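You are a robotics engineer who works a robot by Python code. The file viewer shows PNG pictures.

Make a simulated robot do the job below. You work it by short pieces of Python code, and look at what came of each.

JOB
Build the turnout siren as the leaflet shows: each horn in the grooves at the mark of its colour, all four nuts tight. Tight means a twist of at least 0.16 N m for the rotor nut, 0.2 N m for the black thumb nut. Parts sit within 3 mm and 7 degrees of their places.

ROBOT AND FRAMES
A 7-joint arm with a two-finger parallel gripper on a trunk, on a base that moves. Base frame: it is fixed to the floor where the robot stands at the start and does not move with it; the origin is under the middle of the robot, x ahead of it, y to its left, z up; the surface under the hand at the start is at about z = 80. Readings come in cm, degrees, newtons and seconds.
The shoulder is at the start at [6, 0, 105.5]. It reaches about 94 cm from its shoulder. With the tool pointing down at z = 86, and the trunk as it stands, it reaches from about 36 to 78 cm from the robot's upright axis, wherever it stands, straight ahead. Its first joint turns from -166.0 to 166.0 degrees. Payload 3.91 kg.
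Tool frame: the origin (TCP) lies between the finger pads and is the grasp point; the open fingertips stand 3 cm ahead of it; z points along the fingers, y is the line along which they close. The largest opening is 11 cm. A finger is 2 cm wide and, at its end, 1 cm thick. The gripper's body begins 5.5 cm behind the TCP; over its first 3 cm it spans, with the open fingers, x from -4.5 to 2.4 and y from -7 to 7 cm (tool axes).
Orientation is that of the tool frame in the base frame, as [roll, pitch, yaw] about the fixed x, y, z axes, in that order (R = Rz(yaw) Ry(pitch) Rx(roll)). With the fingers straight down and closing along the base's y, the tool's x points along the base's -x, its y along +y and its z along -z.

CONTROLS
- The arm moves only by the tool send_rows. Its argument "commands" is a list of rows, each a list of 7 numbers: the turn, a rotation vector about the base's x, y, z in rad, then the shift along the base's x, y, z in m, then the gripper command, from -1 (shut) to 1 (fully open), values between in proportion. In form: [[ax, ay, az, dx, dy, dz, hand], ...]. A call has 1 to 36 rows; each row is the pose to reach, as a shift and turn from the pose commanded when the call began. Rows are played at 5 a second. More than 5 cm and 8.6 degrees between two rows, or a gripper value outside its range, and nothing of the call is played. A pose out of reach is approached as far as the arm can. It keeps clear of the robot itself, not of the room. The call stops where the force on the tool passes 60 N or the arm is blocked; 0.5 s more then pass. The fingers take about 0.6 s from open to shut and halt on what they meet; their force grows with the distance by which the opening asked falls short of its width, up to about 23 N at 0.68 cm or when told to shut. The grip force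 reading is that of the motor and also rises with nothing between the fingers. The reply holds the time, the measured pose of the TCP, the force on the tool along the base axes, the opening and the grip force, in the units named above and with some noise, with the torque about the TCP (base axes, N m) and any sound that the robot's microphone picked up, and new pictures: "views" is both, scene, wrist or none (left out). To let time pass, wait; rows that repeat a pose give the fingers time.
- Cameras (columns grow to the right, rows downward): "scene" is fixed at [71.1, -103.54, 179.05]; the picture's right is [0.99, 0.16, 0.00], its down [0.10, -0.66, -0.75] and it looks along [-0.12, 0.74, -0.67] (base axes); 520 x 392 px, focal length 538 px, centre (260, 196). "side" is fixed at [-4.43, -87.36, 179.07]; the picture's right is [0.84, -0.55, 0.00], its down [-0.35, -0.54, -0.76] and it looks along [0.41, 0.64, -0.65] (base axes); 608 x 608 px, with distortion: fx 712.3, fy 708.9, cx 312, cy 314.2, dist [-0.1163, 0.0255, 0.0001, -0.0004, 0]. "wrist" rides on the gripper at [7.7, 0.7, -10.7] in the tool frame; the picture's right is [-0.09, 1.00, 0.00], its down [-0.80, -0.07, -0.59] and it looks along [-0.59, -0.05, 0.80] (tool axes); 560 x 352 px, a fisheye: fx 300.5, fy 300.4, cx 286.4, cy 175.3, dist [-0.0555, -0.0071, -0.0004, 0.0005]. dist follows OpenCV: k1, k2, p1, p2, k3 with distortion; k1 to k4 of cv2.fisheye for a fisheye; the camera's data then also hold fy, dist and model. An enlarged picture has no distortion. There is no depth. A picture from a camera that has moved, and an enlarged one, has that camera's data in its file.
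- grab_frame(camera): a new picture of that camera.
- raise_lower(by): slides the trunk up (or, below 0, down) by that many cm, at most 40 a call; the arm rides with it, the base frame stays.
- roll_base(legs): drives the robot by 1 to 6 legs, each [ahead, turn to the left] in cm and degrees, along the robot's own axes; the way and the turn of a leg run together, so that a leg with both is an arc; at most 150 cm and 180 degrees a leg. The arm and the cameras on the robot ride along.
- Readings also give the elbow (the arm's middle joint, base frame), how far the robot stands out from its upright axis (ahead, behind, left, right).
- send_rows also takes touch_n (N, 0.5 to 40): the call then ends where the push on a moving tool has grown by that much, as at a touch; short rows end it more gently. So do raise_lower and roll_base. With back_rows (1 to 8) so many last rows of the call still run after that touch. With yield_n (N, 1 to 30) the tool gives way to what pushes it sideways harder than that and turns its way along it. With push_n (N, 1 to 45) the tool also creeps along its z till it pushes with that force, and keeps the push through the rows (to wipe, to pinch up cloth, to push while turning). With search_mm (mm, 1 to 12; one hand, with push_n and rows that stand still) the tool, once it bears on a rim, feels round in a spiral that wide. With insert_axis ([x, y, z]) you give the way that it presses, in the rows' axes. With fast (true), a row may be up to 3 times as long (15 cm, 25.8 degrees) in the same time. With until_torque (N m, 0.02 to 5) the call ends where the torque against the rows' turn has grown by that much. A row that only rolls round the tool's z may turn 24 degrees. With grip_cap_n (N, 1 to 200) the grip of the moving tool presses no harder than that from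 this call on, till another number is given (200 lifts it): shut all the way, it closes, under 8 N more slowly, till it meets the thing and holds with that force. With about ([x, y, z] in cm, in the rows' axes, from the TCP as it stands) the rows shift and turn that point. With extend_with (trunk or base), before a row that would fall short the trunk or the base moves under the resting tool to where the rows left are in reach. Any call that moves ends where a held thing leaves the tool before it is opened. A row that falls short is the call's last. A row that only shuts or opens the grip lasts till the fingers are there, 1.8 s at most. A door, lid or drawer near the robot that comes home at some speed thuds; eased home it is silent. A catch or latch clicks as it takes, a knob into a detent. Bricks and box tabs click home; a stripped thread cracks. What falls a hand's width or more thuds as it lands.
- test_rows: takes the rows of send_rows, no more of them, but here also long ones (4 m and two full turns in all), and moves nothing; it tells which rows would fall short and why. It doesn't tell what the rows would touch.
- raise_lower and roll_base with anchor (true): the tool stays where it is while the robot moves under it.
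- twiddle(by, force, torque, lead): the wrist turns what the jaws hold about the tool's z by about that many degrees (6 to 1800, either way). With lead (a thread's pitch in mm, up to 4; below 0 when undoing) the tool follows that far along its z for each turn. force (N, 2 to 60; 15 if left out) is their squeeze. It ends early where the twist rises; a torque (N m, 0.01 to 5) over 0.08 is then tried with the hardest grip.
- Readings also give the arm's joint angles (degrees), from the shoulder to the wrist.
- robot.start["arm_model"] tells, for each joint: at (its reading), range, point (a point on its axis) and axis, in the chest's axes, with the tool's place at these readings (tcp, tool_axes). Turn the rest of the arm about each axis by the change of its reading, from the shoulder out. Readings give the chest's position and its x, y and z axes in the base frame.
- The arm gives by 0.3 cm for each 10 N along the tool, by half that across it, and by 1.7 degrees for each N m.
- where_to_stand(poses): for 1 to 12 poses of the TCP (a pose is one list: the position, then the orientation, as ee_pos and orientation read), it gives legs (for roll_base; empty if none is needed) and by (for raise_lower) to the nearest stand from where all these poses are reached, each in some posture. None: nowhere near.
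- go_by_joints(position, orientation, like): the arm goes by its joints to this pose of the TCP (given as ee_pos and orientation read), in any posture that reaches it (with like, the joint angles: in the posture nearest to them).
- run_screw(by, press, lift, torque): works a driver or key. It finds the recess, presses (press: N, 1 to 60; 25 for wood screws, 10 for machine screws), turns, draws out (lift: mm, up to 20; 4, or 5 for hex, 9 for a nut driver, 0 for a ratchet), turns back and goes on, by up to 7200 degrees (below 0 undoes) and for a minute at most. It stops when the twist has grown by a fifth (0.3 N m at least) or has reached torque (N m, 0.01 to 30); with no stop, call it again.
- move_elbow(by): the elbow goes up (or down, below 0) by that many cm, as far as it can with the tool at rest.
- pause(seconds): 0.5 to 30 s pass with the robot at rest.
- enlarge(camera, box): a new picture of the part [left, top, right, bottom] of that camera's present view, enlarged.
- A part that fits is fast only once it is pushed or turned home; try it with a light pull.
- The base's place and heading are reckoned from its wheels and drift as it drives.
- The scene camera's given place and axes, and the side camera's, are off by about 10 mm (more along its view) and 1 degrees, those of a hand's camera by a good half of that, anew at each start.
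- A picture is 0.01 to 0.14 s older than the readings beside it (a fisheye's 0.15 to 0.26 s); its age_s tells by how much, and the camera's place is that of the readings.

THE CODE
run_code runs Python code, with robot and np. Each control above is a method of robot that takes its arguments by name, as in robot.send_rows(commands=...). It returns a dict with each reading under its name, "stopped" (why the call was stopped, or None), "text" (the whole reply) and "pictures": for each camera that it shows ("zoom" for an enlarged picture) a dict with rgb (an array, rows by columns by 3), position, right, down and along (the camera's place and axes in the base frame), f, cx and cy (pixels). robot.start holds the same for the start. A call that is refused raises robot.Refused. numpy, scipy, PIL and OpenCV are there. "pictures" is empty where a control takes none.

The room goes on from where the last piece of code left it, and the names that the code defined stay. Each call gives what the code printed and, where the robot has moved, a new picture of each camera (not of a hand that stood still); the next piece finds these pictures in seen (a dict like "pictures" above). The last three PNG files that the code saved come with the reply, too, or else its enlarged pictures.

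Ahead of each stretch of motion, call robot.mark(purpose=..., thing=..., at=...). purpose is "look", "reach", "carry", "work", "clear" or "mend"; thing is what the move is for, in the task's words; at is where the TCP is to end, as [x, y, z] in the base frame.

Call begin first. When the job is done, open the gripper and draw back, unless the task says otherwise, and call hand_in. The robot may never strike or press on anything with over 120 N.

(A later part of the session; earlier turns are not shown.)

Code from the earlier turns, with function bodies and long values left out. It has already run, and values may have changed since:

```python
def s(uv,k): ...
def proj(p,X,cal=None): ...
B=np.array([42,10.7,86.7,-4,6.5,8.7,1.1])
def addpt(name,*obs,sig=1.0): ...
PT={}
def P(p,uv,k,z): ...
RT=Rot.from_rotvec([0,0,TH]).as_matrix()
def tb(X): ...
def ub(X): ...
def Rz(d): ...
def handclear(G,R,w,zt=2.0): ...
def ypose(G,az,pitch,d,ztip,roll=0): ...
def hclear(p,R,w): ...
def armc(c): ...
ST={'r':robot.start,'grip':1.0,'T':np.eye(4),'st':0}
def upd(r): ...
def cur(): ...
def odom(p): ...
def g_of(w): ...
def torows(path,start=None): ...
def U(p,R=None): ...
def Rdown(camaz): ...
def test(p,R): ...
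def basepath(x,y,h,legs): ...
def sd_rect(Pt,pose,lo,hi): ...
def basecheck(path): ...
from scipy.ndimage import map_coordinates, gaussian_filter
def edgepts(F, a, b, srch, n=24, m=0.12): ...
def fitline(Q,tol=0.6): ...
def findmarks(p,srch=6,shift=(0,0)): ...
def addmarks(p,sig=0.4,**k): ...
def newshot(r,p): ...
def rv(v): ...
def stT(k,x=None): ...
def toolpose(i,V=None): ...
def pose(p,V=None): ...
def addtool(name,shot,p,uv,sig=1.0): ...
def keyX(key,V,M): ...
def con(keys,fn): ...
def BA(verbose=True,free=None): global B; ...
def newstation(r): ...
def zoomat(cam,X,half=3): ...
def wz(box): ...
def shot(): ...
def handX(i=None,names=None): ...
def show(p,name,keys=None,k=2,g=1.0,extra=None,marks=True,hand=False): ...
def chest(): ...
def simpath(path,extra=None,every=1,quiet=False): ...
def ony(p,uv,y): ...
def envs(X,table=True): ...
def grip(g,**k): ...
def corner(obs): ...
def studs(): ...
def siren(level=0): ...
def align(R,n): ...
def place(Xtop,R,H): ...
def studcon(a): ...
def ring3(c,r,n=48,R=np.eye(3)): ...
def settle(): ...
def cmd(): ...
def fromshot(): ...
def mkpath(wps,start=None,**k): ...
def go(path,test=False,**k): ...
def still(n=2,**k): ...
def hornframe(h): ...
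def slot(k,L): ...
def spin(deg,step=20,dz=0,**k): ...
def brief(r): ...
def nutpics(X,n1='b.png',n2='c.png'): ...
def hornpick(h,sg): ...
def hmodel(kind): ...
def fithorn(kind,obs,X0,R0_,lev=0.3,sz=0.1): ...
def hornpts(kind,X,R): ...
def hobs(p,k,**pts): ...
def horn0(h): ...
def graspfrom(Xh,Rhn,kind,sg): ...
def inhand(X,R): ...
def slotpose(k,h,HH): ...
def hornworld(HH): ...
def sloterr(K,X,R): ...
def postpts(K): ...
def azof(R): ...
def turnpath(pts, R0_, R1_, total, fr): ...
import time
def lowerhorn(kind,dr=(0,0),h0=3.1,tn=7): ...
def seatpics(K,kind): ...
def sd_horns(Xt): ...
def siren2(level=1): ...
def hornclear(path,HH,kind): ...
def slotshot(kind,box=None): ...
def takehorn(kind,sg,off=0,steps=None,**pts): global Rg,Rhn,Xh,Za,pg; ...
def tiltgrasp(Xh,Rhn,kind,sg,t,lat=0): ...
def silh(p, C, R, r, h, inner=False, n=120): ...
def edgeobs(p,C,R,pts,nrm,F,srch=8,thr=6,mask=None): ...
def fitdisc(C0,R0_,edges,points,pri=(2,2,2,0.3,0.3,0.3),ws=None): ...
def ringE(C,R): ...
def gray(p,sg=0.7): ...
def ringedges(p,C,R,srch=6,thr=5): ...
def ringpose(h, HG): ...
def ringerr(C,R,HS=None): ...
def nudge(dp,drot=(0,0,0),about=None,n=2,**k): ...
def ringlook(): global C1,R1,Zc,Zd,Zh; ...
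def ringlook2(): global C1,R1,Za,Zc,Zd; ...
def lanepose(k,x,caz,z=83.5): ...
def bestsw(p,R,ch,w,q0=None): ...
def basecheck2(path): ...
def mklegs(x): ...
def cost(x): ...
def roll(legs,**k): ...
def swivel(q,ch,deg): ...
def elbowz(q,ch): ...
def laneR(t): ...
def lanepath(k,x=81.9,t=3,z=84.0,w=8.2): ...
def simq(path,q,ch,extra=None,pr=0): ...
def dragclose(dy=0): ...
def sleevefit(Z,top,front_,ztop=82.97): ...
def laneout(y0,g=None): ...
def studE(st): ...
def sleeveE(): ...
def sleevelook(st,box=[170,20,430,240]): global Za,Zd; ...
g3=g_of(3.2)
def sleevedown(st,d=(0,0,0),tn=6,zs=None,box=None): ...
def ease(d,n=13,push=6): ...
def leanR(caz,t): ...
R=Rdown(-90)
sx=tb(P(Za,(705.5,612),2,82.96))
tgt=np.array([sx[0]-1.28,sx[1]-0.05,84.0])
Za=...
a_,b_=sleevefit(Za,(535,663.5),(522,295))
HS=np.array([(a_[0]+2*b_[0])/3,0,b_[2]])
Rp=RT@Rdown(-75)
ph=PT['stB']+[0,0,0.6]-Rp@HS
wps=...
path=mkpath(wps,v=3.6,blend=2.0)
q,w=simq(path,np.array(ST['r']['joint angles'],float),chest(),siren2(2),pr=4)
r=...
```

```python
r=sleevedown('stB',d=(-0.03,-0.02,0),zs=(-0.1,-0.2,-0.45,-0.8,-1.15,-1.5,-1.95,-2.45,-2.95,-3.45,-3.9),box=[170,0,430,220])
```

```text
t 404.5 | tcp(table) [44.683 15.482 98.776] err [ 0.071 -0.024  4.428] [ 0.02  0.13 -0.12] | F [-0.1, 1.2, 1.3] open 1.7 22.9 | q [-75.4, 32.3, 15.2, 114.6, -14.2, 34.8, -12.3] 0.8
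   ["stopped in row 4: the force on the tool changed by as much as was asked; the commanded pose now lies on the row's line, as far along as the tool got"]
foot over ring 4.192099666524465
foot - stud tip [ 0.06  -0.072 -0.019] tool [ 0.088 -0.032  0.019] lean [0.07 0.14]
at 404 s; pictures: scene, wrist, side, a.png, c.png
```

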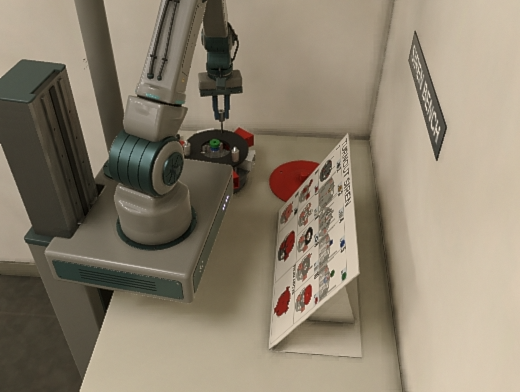

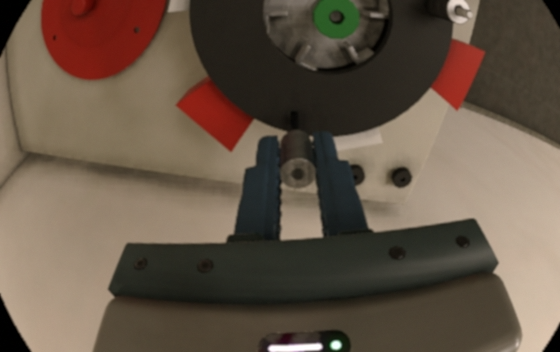

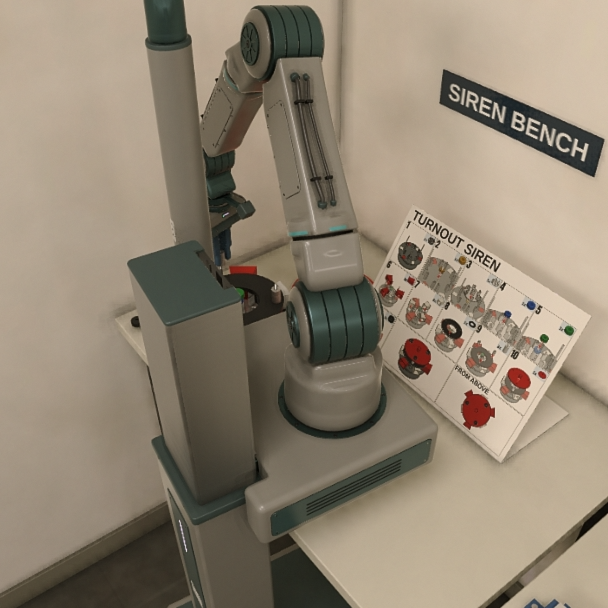

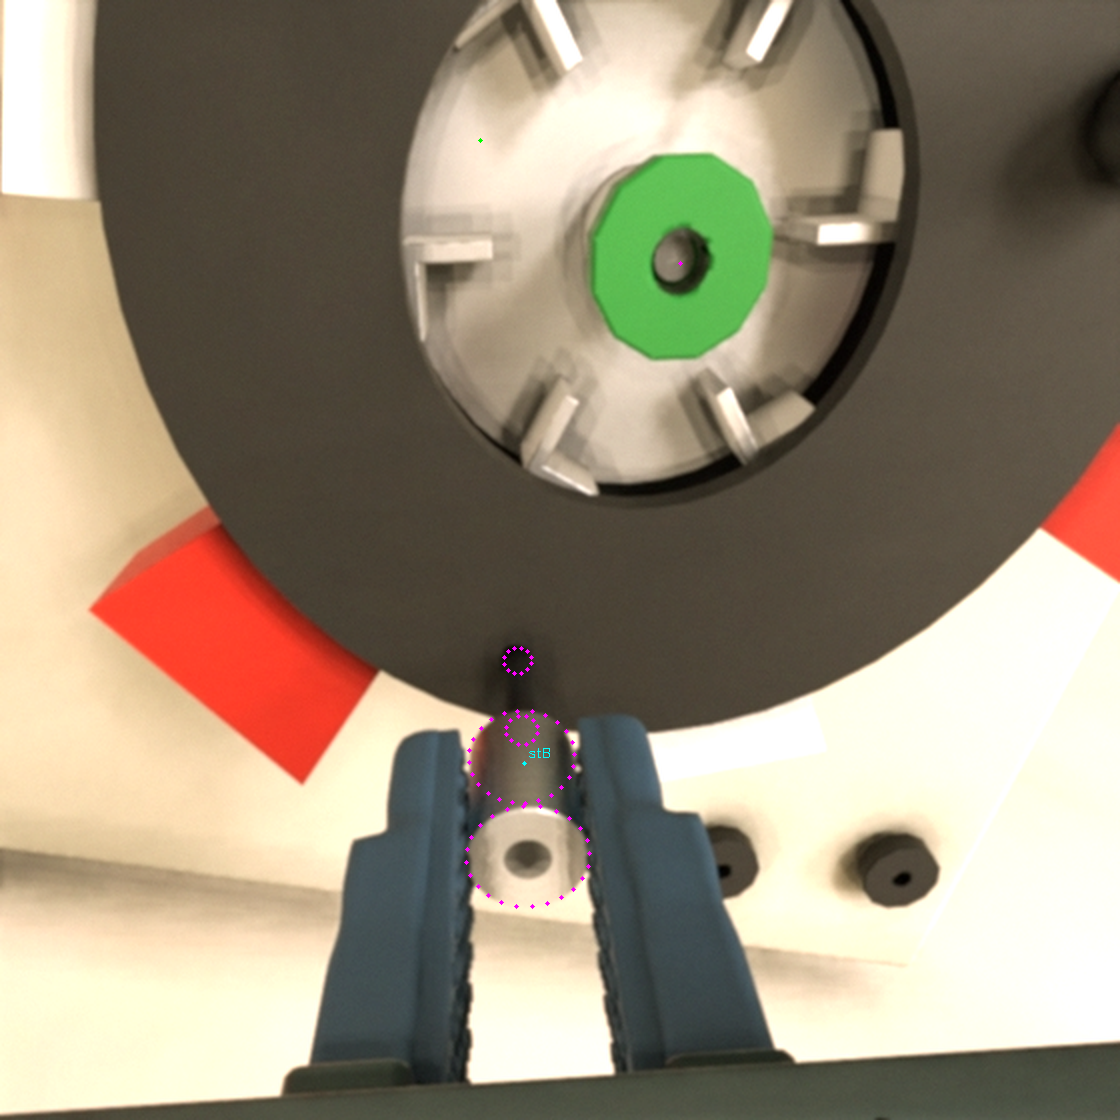

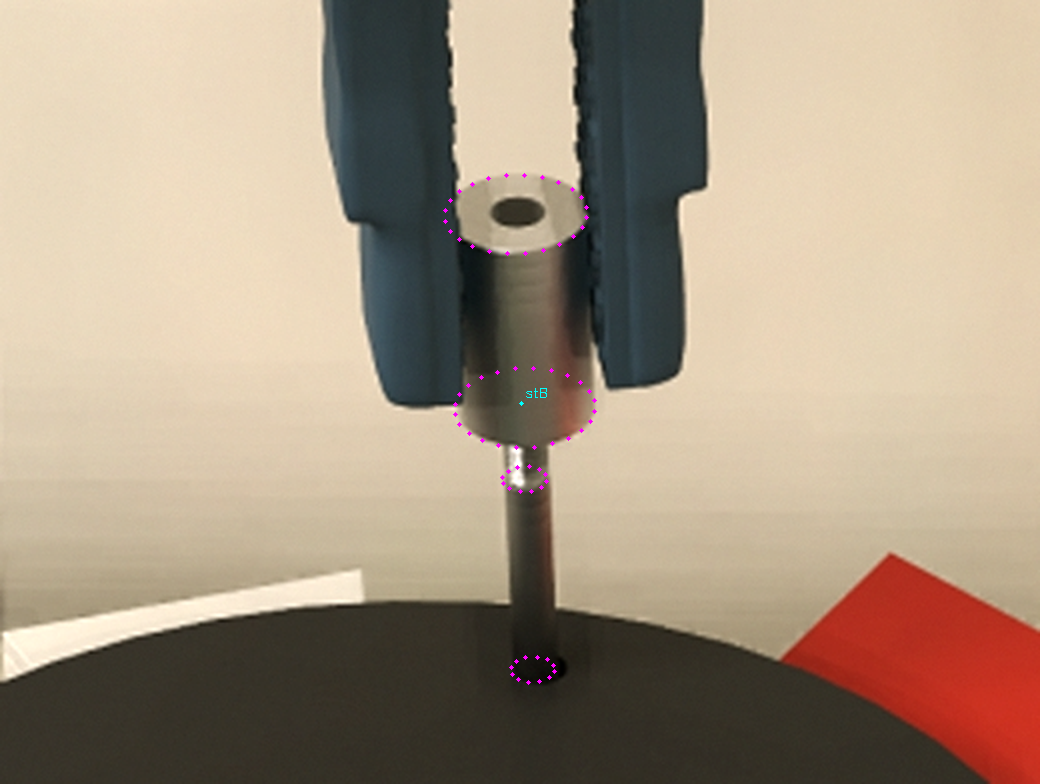

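```python
r=still(2,push_n=8,search_mm=2); time.sleep(0.3); shot(); tp,tR=toolpose(ST['shot']); print('foot over ring',(tp+tR@HS)[2]-B[2]-4.35); sleevelook('stB',[170,0,430,220])
```

```text
['time: 407.2', 'wrist_force: [1.0, 0.7, 0.0]', 'mean force: [-0.14, 1.1, 3.69]', 'opening: 1.7', 'finger_force: 23.0', 'the tool went since the first touch: [0.0, 0.04, -1.1]', 'stopped in row 2: it sank and bears again, or is held from two sides; the commanded pose is now the measured one']
foot over ring 2.8820472585531522
foot - stud tip [ 0.051  0.031 -1.329] tool [-0.012 -0.056  1.329] lean [0.1  0.07]
at 407 s; pictures: scene, wrist, side, a.png, c.png
```

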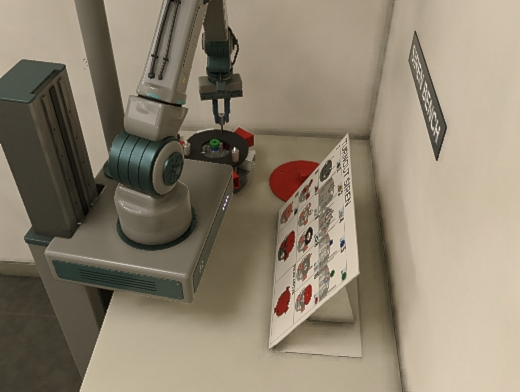

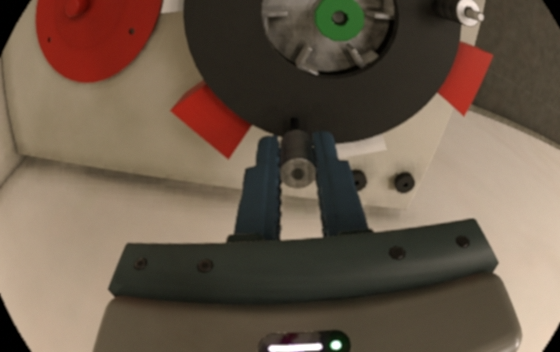

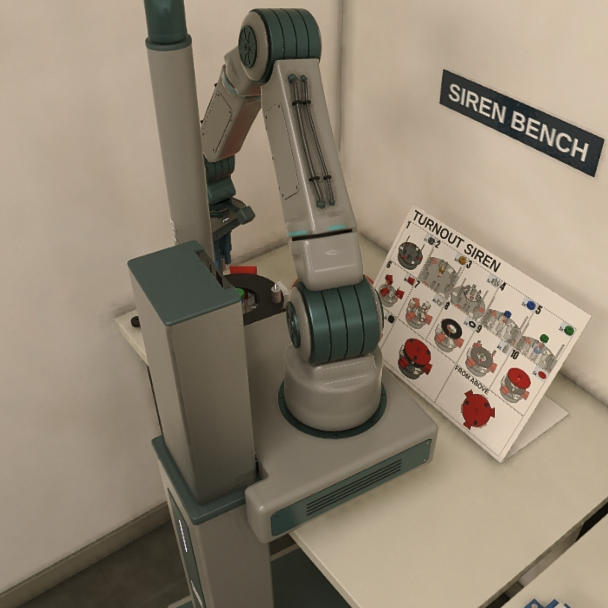

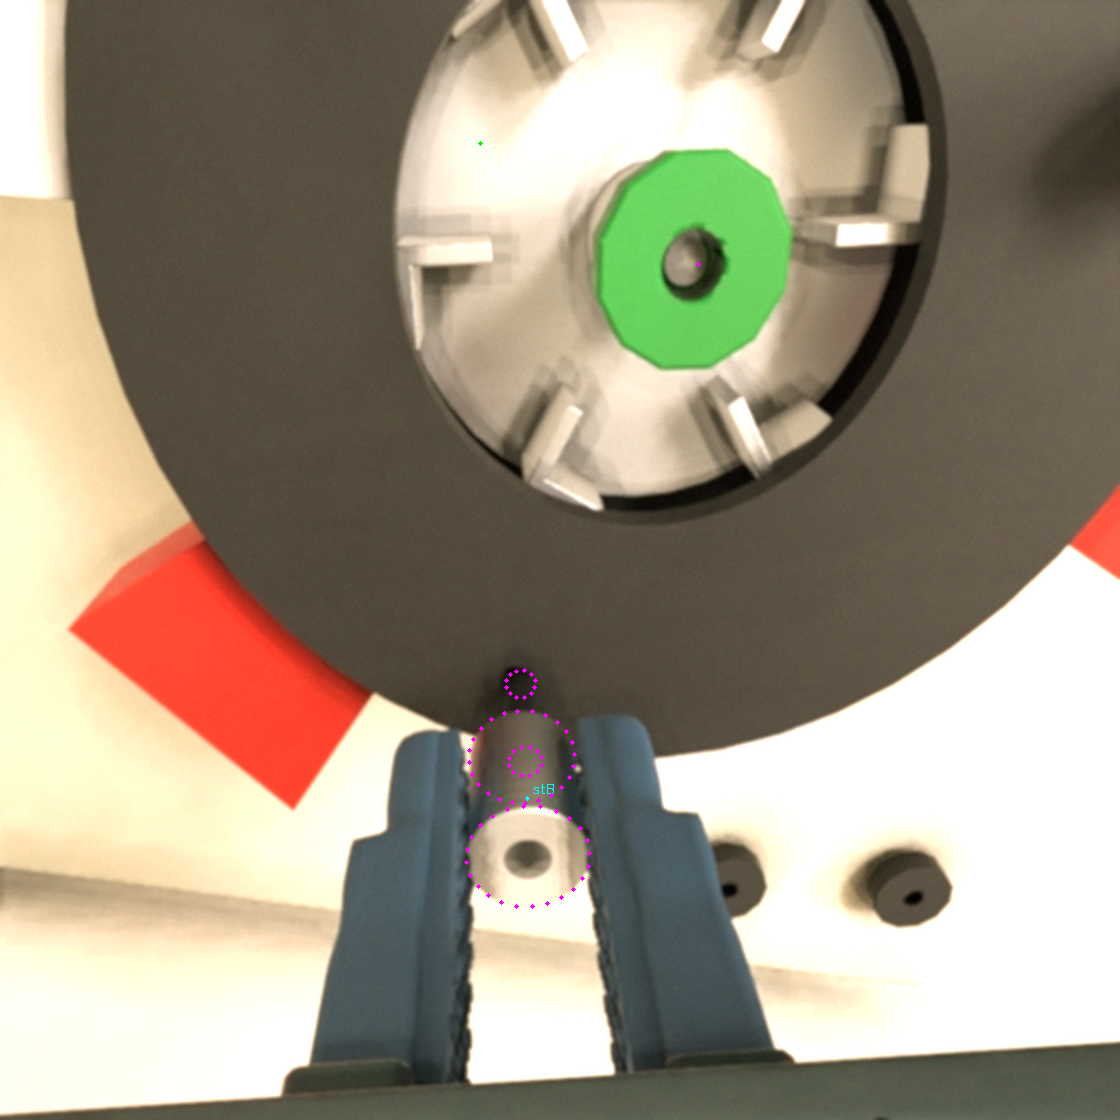

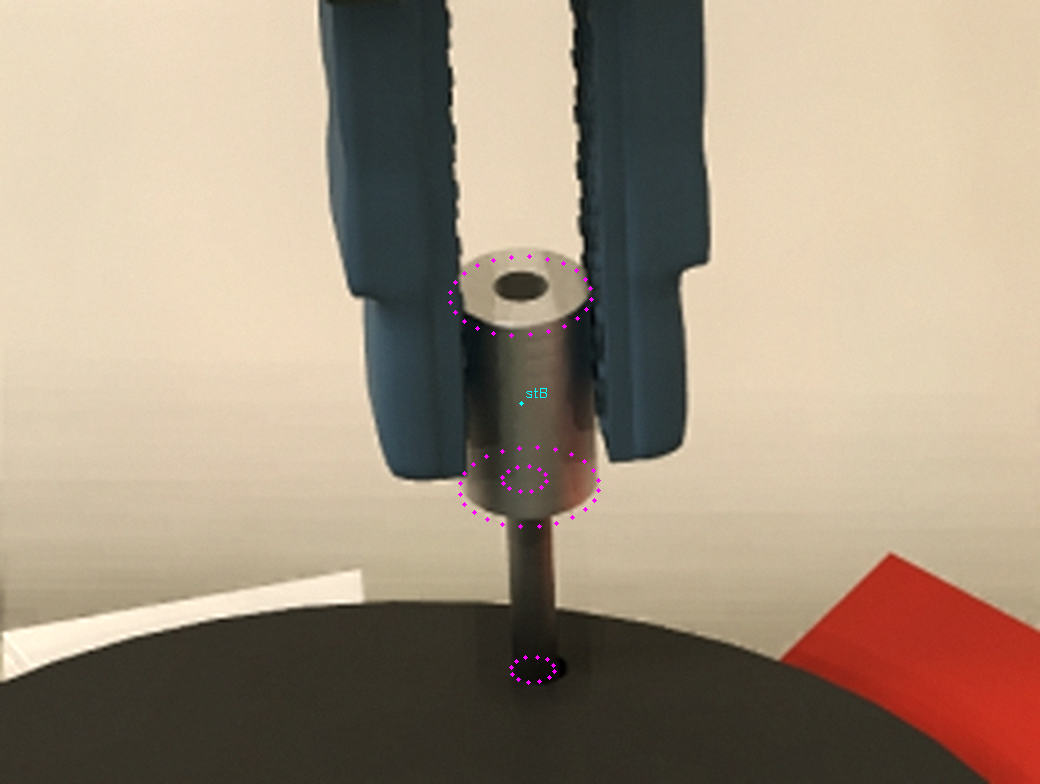

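```python
p,R=fromshot(); path=[(p+[-0.02,0.03,-z],R,-1) for z in(0.15,0.45,0.9,1.4,1.9,2.4,2.8,3.05,3.25)]
r=go(path,touch_n=7); time.sleep(0.3); shot(); tp,tR=toolpose(ST['shot']); h=(tp+tR@HS)[2]-B[2]-4.35; print('foot over ring',h)
Zd=zoomat('scene',np.array([PT['stB']+[0,0,2],PT['stB']-[0,0,5]]),6); show(Zd,'c.png',keys=['stB'],k=1,g=1.4,marks=False,extra=np.vstack([ring3(PT['stB']*[1,1,0]+[0,0,B[2]+4.35+z],0.915,24) for z in(0,2.97)]))
```

```text
t 409.2 | tcp(table) [44.603 15.667 94.456] err [-0.083  0.074  0.276] [-0.07  0.12 -0.13] | F [-0.6, 0.1, 3.6] open 1.7 22.9 | q [-77.2, 37.5, 13.2, 114.5, -16.4, 29.7, -10.4] 0.8
foot over ring -0.10742284187801054
at 409 s; pictures: scene, wrist, side, c.png
```

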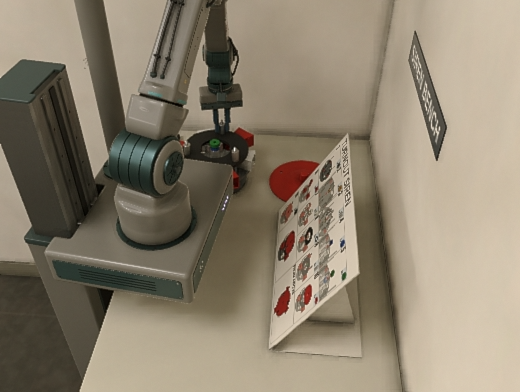

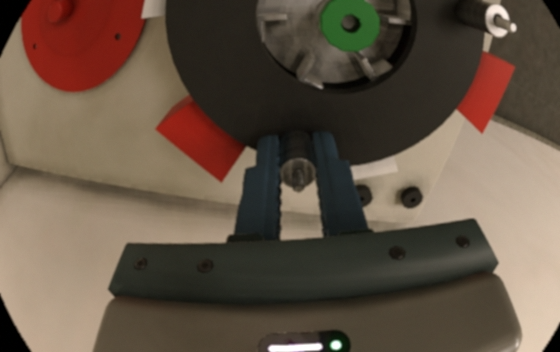

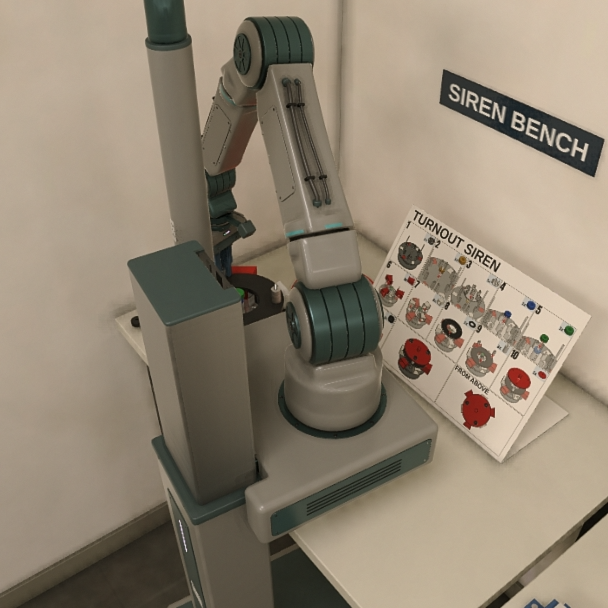

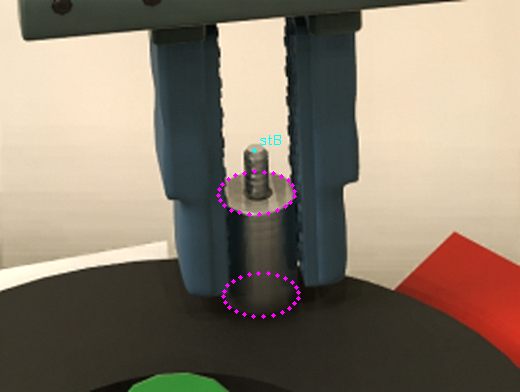

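```python
LH=np.array([PT[k] for k in('lh1','lh2','lh3')]); LC=LH.mean(0); print(tb(LC),[np.degrees(np.arctan2(*(h-LC)[[1,0]])).round(2) for h in LH],np.linalg.norm(LH-LC,axis=1),PT['knob']-LC)
E=np.vstack([ring3(LC*[1,1,0]+[0,0,z],r_,24) for z,r_ in((83.3,1.1),(81.3,1.1),(81.3,2.8),(80.35,5.8),(80.35,9.7))])
Zd=zoomat('scene',E,3); show(Zd,'c.png',keys=['lh1','lh2','lh3'],k=2,g=1.5,marks=False,extra=E)
Zk=zoomat('scene',np.array([LC+[0,0,1.8]]),9); show(Zk,'b.png',keys=[],k=2,g=1.6,marks=False,extra=E)
```

```text
[68.331  8.316 80.351] [np.float64(154.18), np.float64(34.22), np.float64(-85.73)] [7.609 7.599 7.609] [-0.007  0.019  2.936]
at 409 s; pictures: c.png, b.png
```

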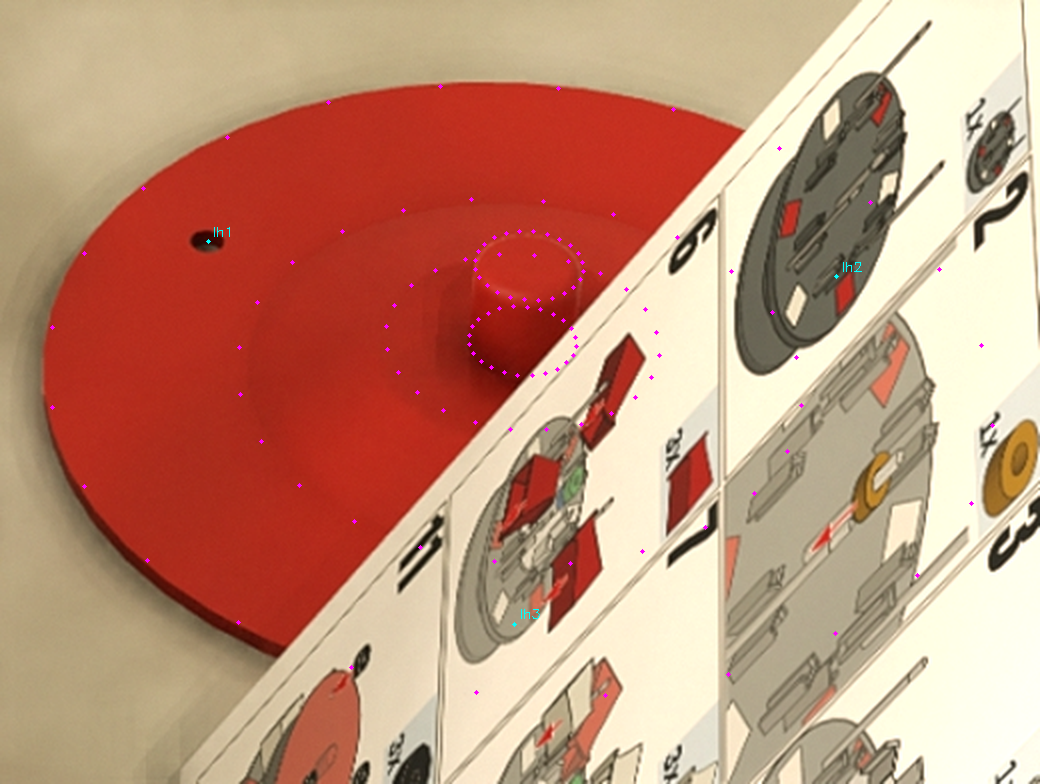

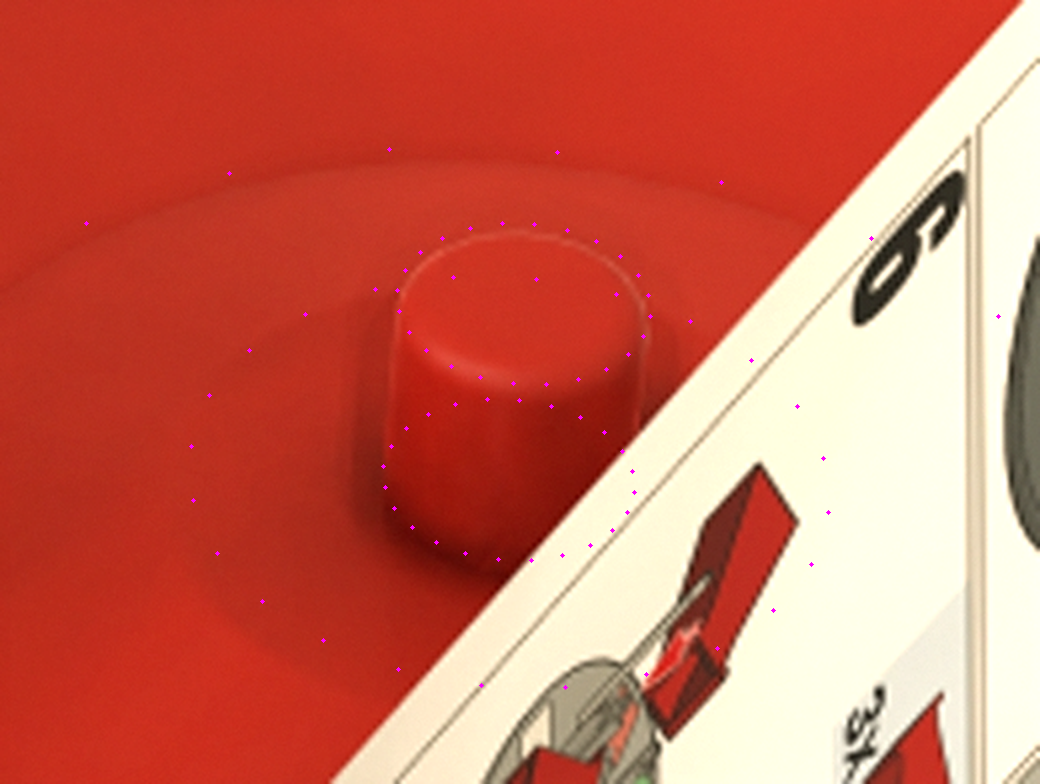

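```python
pc,Rc=cur(); Rg=Rdown(-85.75); pg=np.r_[LC[:2],84.45]; hov=pg+[0,0,2.8]
wps=[(pc+[0,0,4.8],Rc,g3),(pc+ub([6,-1,5.2]),Rc,g3),(hov+ub([-2,1,5]),Rg,g_of(3.6)),(hov+[0,0,1.5],Rg,None),(hov,Rg,None)]
path=mkpath(wps,start=(pc,Rc),g0=g3,v=4,blend=2.0)
q,w=simq(path[2:],np.array(ST['r']['joint angles'],float),chest(),siren2(2),pr=3); print(w)
if w[0][1]>1.3:
    robot.mark(purpose='clear',thing='grey sleeve',at=[float(v) for v in pc+[0,0,4.8]])
    grip(g3)
    robot.mark(purpose='reach',thing='red lid',at=[float(v) for v in pg])
    path=mkpath(wps,v=4,blend=2.0); r=go(path); settle()
    Za=wz([130,0,460,240]); show(Za,'a.png',keys=['lh1','lh2','lh3','knob'],k=2,g=1.3,marks=False,extra=E)
    Zd=zoomat('scene',np.array([PT[k] for k in('stA','stB','stC')]+[B[:3]]),16); show(Zd,'c.png',keys=['stA','stB','stC'],k=2,g=1.3,marks=False)
```

```text
0 [46.3 15.4 99.4] [-73.  32.  16. 114. -14.  36. -14.] [('fing-studB', 1.58), ('fing-horn1', 6.63), ('fing-horn2', 6.64)]
3 [56.2 12.8 97. ] [-62.  35.  14. 113. -14.  34. -22.] [('fing-horn0', 4.78), ('fing-horn1', 4.88), ('fing-plate', 7.86)]
6 [65.6  9.6 92.6] [-53.  42.  10. 109. -14.  30. -25.] [('fing-horn0', 8.31), ('body-leaf', 8.89), ('fing-plate', 9.89)]
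9 [68.3  8.3 87.3] [-51.  49.   9. 106. -15.  26. -27.] [('body-leaf', 4.17), ('body-horn0', 8.95), ('j7-leaf', 9.21)]
[('fing-studB', 1.58), ('fing-horn0', 3.8), ('body-leaf', 4.17), ('fing-horn1', 4.88)]
t 410.2 None open 3.19 0.0 F [0.3, 0.3, 0.1] [44.614 15.696 94.436] []
t 413.0 | tcp(table) [68.423  8.253 87.219] err [ 0.097 -0.055 -0.031] [-0.01  0.12  0.16] | F [-0.1, 0.3, 1.0] open 3.62 0.0 | q [-50.7, 49.2, 9.2, 106.2, -15.9, 25.9, -26.4] 0.8
at 414 s; pictures: scene, wrist, side, a.png, c.png
```

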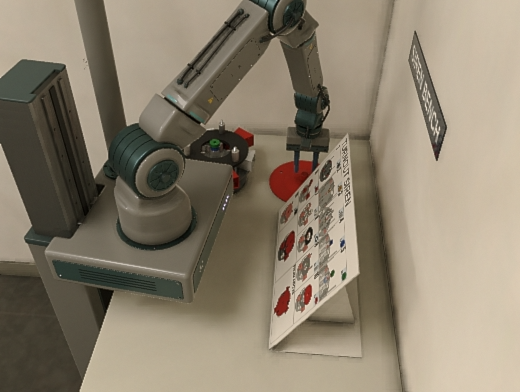

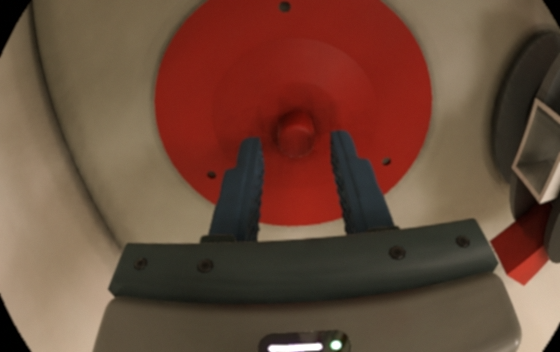

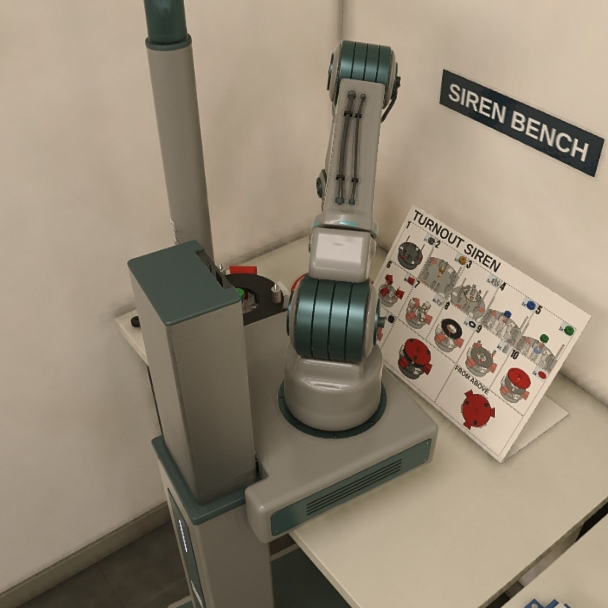

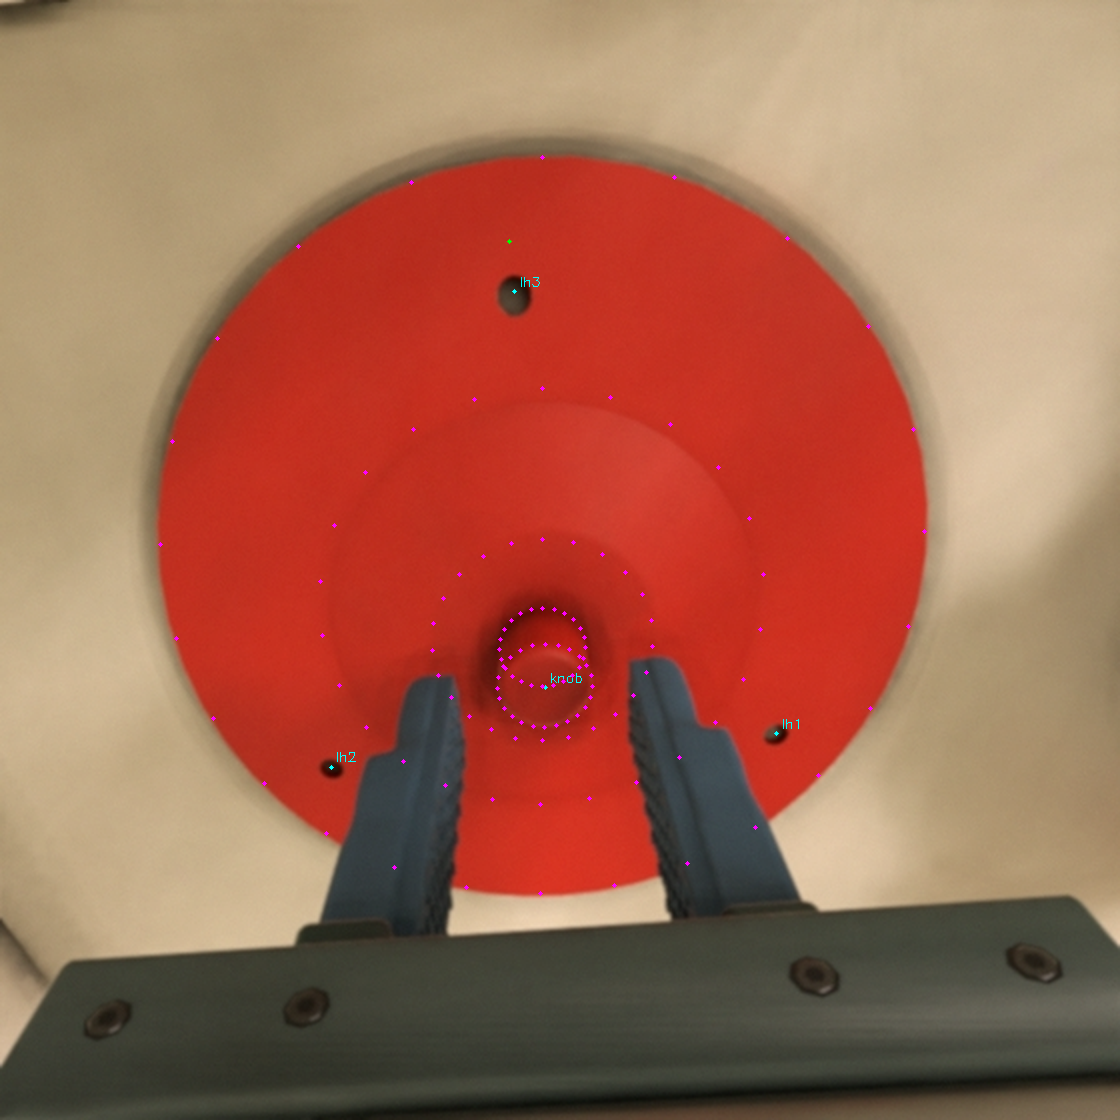

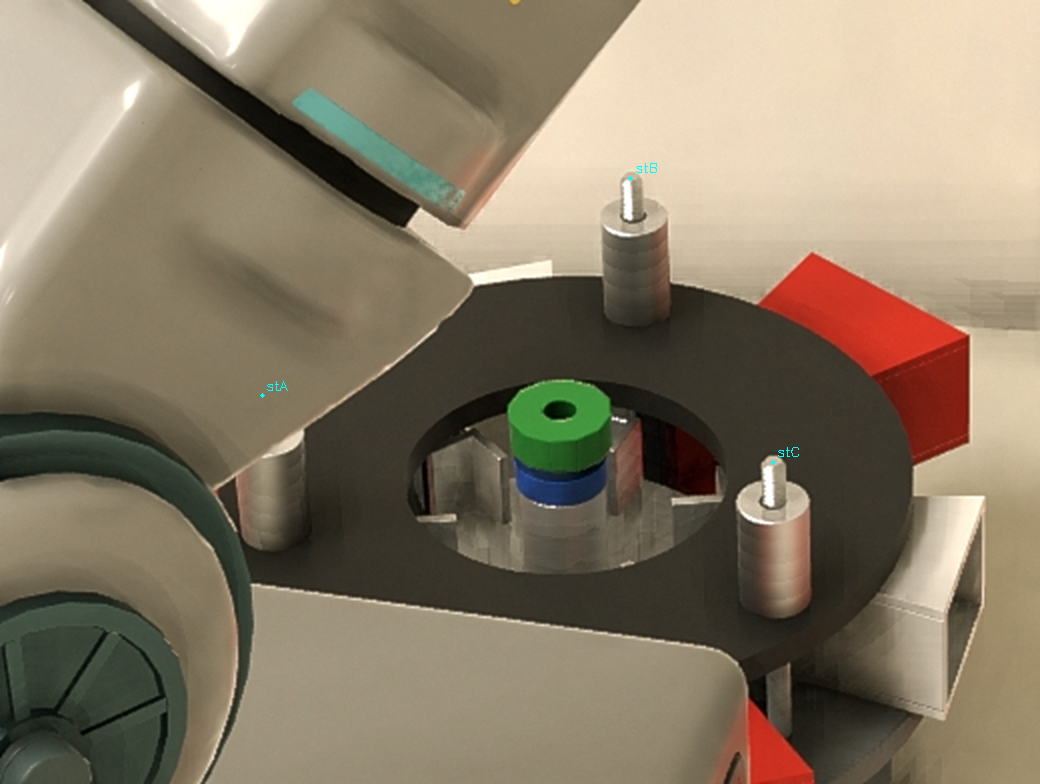

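```python
for n,uv in dict(lh1=(776,734),lh2=(331,768.5),lh3=(514.5,295.5)).items(): addpt(n,(Za,s(uv,2)),sig=0.5)
BA(False); LH=np.array([PT[k] for k in('lh1','lh2','lh3')]); LC=LH.mean(0); pg=np.r_[LC[:2],84.45]; fromshot(); print(pg-cmd()[0])
path=mkpath([(pg+[0,0,2.0],Rg,None),(pg,Rg,None)],v=1.0,blend=0.3); r=go(path,touch_n=5)
if not r['stopped']:
    grip(-1); shot(); Za=wz([130,0,460,240]); show(Za,'a.png',keys=['lh1','lh2','lh3'],k=2,g=1.3,marks=False)
```

```text
[-0.056  0.098 -2.781]
t 415.4 | tcp(table) [68.252  8.338 84.611] err [-0.081  0.014  0.161] [-0.01  0.12 -0.45] | F [-0.2, -0.9, -0.4] open 3.62 0.0 | q [-51.6, 52.7, 8.2, 105.0, -16.4, 23.4, -25.4] 0.8
t 416.0 None open 2.09 22.7 F [-0.8, 0.0, 0.6] [68.274  8.377 84.591] []
at 416 s; pictures: scene, wrist, side, a.png
```

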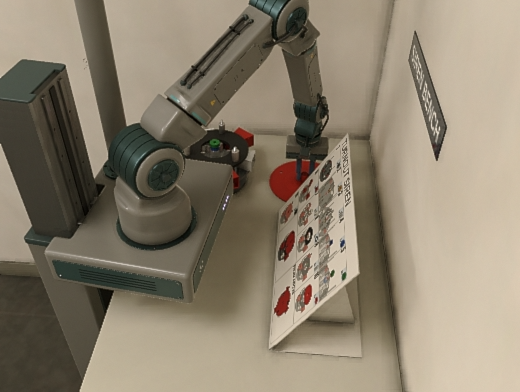

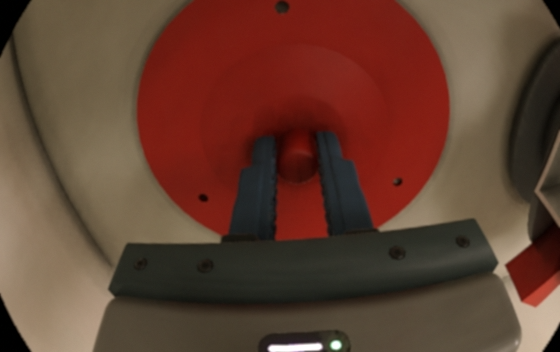

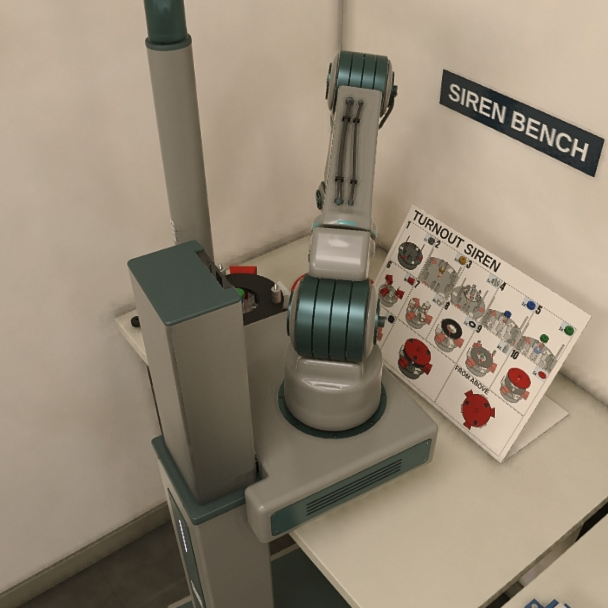

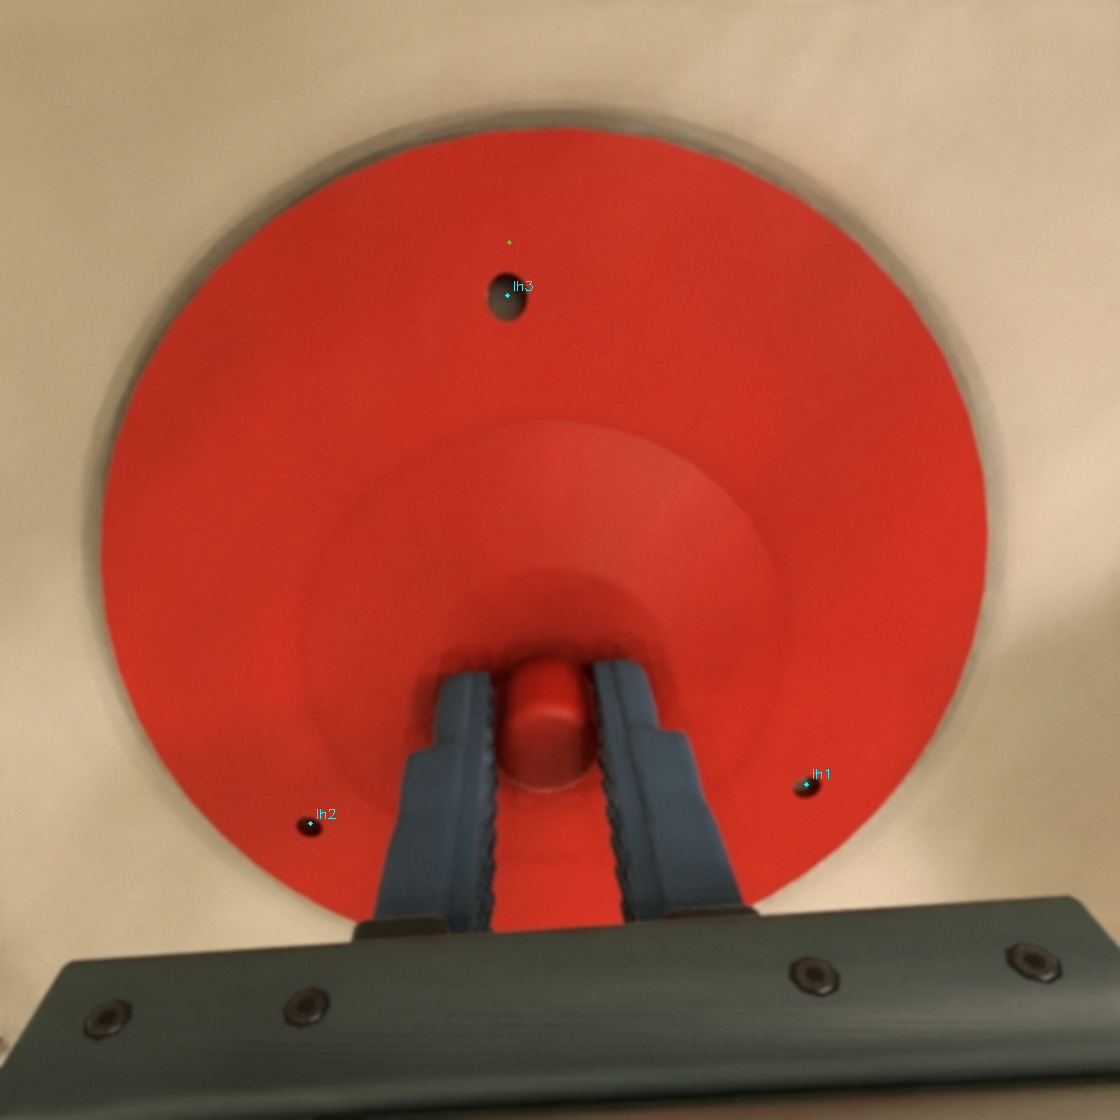

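```python
LM={'lh3':np.array([7.6,0,0]),'lh2':np.array([-3.8,6.582,0]),'lh1':np.array([-3.8,-6.582,0])}; LS={'lh3':'stC','lh2':'stB','lh1':'stA'}
def redF(p): im=p['rgb'].astype(float); return gaussian_filter(im[...,1]-im[...,0]*0.8,0.7)*2
def lidedges(p,C,R,srch=6,r_=9.78):
    pts,nr=silh(p,C,R,r_,0.35); return edgeobs(p,C,R,pts,nr,redF(p),srch,5)
C1,R1=LC.copy(),Rz(-85.75)
for r_ in(9.7,9.75,9.8):
    C2,R2=fitdisc(C1,R1,lidedges(Za,C1,R1,r_=r_),[(Za,LM[h],s(uv,2)) for h,uv in dict(lh1=(807,787),lh2=(309.5,826.5),lh3=(507.5,297)).items()],pri=(0.2,0.2,2,0.3,0.3,0.1))
C2,R2=fitdisc(C1,R1,[],[(Za,LM[h],s(uv,2)) for h,uv in dict(lh1=(807,787),lh2=(309.5,826.5),lh3=(507.5,297)).items()],pri=(0.2,0.2,2,0.3,0.3,0.1))
HLID=inhand(C2,R2)
SC=np.mean([PT[k] for k in('stA','stB','stC')],0); print(SC,B[:3])
def lidpose(h): # underside h over the stud tips
    Rk=Rz(B[3]-30); R=Rk@HLID[1].T; return SC+[0,0,h+0.35]-R@HLID[0],R
ph,Rh=lidpose(0.65); pc,Rc=cmd(); tot=(azof(Rh)-azof(Rc)+180)%360-180; print(ph,tot)
wps=turnpath([pc+[0,0,4],pc+[-1.5,0.3,12],pc+[-6,0,16.8],ph+[2,0,1.6],ph],Rc,Rh,tot,[0,0.2,0.45,1,1])
path=mkpath(wps,v=3.4,blend=2.2,ease=3); q,w=simq(path,np.array(ST['r']['joint angles'],float),chest(),siren2(2)); print(w,q.round(0))
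m=99
for p,R,g in path:
    X=tb(ring3(p+R@HLID[0]-[0,0,0.35],9.8,90)); X=np.vstack([X,(X+X.mean(0))/2,(X*3+X.mean(0))/4]); D=siren2(2)(X,'lid'); D.update(envs(X,False)); print(round(min(v.min() for v in D.values()),1),min(D,key=lambda k:D[k].min()),end='; ')
```

```text
disc fit n 98 med 0.21 turn [-0.23 -0.06 -0.12] shift [ 0.011 -0.05   0.238] pts [ 0.6  0.4 -1.1  0.2 -0.1 -2. ]
disc fit n 98 med 0.17 turn [-0.2  -0.07 -0.07] shift [ 0.007 -0.007  0.166] pts [ 0.1  0.1 -0.5  0.1 -0.1 -0.7]
disc fit n 98 med 0.13 turn [ 0.04 -0.07 -0.04] shift [0.004 0.025 0.089] pts [-0.3 -0.2 -0.1 -0.1 -0.1  0.2]
disc fit n 0 med 0.07 turn [ 0.03 -0.01 -0.03] shift [-0.001  0.018  0.11 ] pts [ 0. -0. -0. -0.  0.  0.]
in hand [0.028 0.001 4.1  ] [-179.99    0.01   -0.34]
[42.844 11.552 94.768] [42.844 11.553 86.19 ]
[42.822 11.569 99.868] 52.34850982107582
[('body-leaf', 3.28), ('fing-studC', 4.83), ('fing-studB', 6.24), ('fing-studA', 6.24)] [-62.  26.  29. 128. -24.  31. -40.]
4.2 horn0; 3.9 leaf; 3.4 leaf; 3.2 leaf; 3.1 horn0; 3.8 leaf; 4.6 studC; 2.8 studC; 2.1 studC; 2.2 studC; 2.2 studB; 2.2 studC; 1.8 studB; 1.0 studC; 0.6 studA;
at 416 s; pictures: none, as the robot has not moved
```

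```python
print(len(path)); print(cur()[0], path[0][0], path[-1][0], lidpose(0.65)[0])
import inspect
print(LM, HLID, SC)
```

```text
15
[67.43  13.59  84.591] [67.492 13.536 84.978] [42.822 11.569 99.868] [42.822 11.569 99.868]
{'lh3': array([7.6, 0. , 0. ]), 'lh2': array([-3.8  ,  6.582,  0.   ]), 'lh1': array([-3.8  , -6.582,  0.   ])} (array([0.028, 0.001, 4.1  ]), array([[ 1.   , -0.006, -0.   ],
       [-0.006, -1.   ,  0.   ],
       [-0.   , -0.   , -1.   ]])) [42.844 11.552 94.768]
at 416 s; pictures: none, as the robot has not moved
```

```python
robot.mark(purpose='carry',thing='red lid',at=[float(v) for v in lidpose(-1.26)[0]])
r=go(path); r=settle(); brief(r)
C,R=hornworld(HLID); print(C,R)
for k,sn in LS.items(): print(k,sn,C+R@LM[k]-PT[sn])
```

```text
t 419.5 | tcp(table) [43.518  8.417 99.938] err [-0.079  0.162  0.07 ] [ 0.05  0.09 -0.2 ] | F [0.6, -1.0, -1.0] open 2.09 23.4 | q [-62.9, 25.6, 28.7, 128.0, -23.3, 31.4, -40.3] 0.8
['time: 420.0', 'orientation: [180.0, 0.1, -34.7]', 'wrist_force: [-0.4, 0.2, -2.2]', 'mean force: [0.51, 0.37, -2.06]', 'wrist_torque: [-0.02, -0.02, 0.0]', 'opening: 2.09', 'finger_force: 23.3', 'joint angles: [-62.9, 25.6, 28.7, 127.9, -23.3, 31.4, -40.3]']
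[42.735 11.7   95.871] [[ 0.836  0.549  0.002]
 [-0.549  0.836 -0.001]
 [-0.002 -0.001  1.   ]]
lh3 stC [-0.13   0.119  1.07 ]
lh2 stB [-0.075  0.146  1.124]
lh1 stA [-0.124  0.179  1.116]
at 420 s; pictures: scene, wrist, side
```

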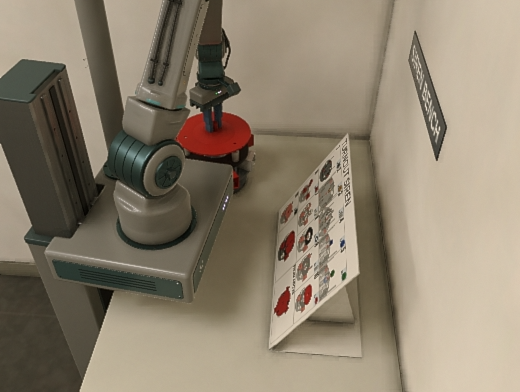

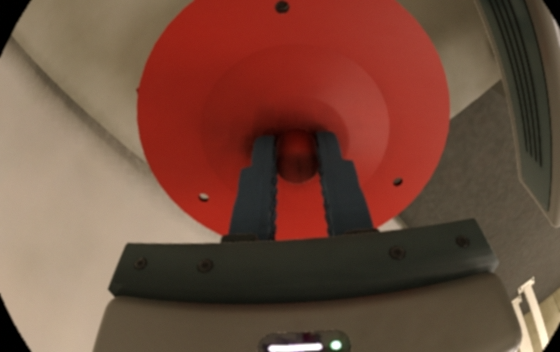

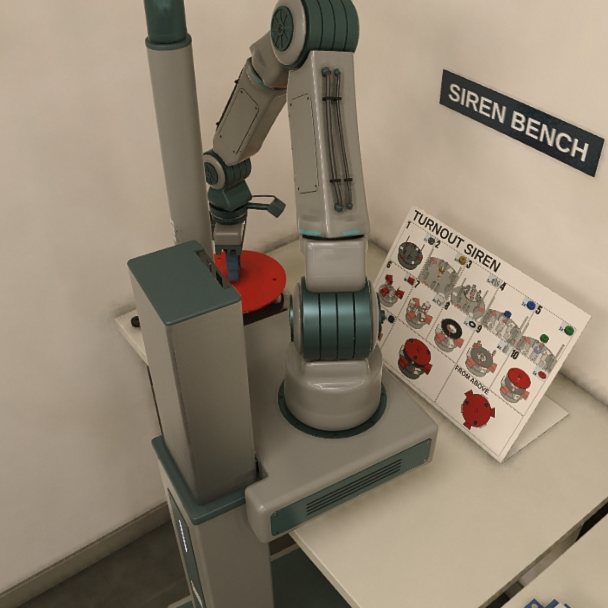

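```python
C,R=hornworld(HLID)
Zc=zoomat('wrist',np.array([C+R@LM['lh3'],PT['stC']]),14)
ex=np.array([C+R@LM['lh3'],PT['stC']])
print(proj(Zc,ex), Zc['rgb'].shape)
from PIL import Image
Image.fromarray(Zc['rgb']).save('a.png')
Zs=zoomat('scene',np.array([C+R@LM['lh3'],PT['stC']-[0,0,2],PT['stB']]),14)
print(proj(Zs,ex), Zs['rgb'].shape)
Image.fromarray(Zs['rgb']).save('b.png')
Zd=zoomat('side',np.array([C+R@LM['lh3'],PT['stC']-[0,0,2],PT['stB']]),14)
print(proj(Zd,ex), Zd['rgb'].shape)
Image.fromarray(Zd['rgb']).save('c.png')
```

```text
[[278.252 243.103]
 [281.003 200.36 ]] (560, 560, 3)
[[298.1   239.364]
 [301.174 262.166]] (392, 520, 3)
[[491.167 317.24 ]
 [498.919 349.26 ]] (608, 608, 3)
at 420 s; pictures: a.png, b.png, c.png
```

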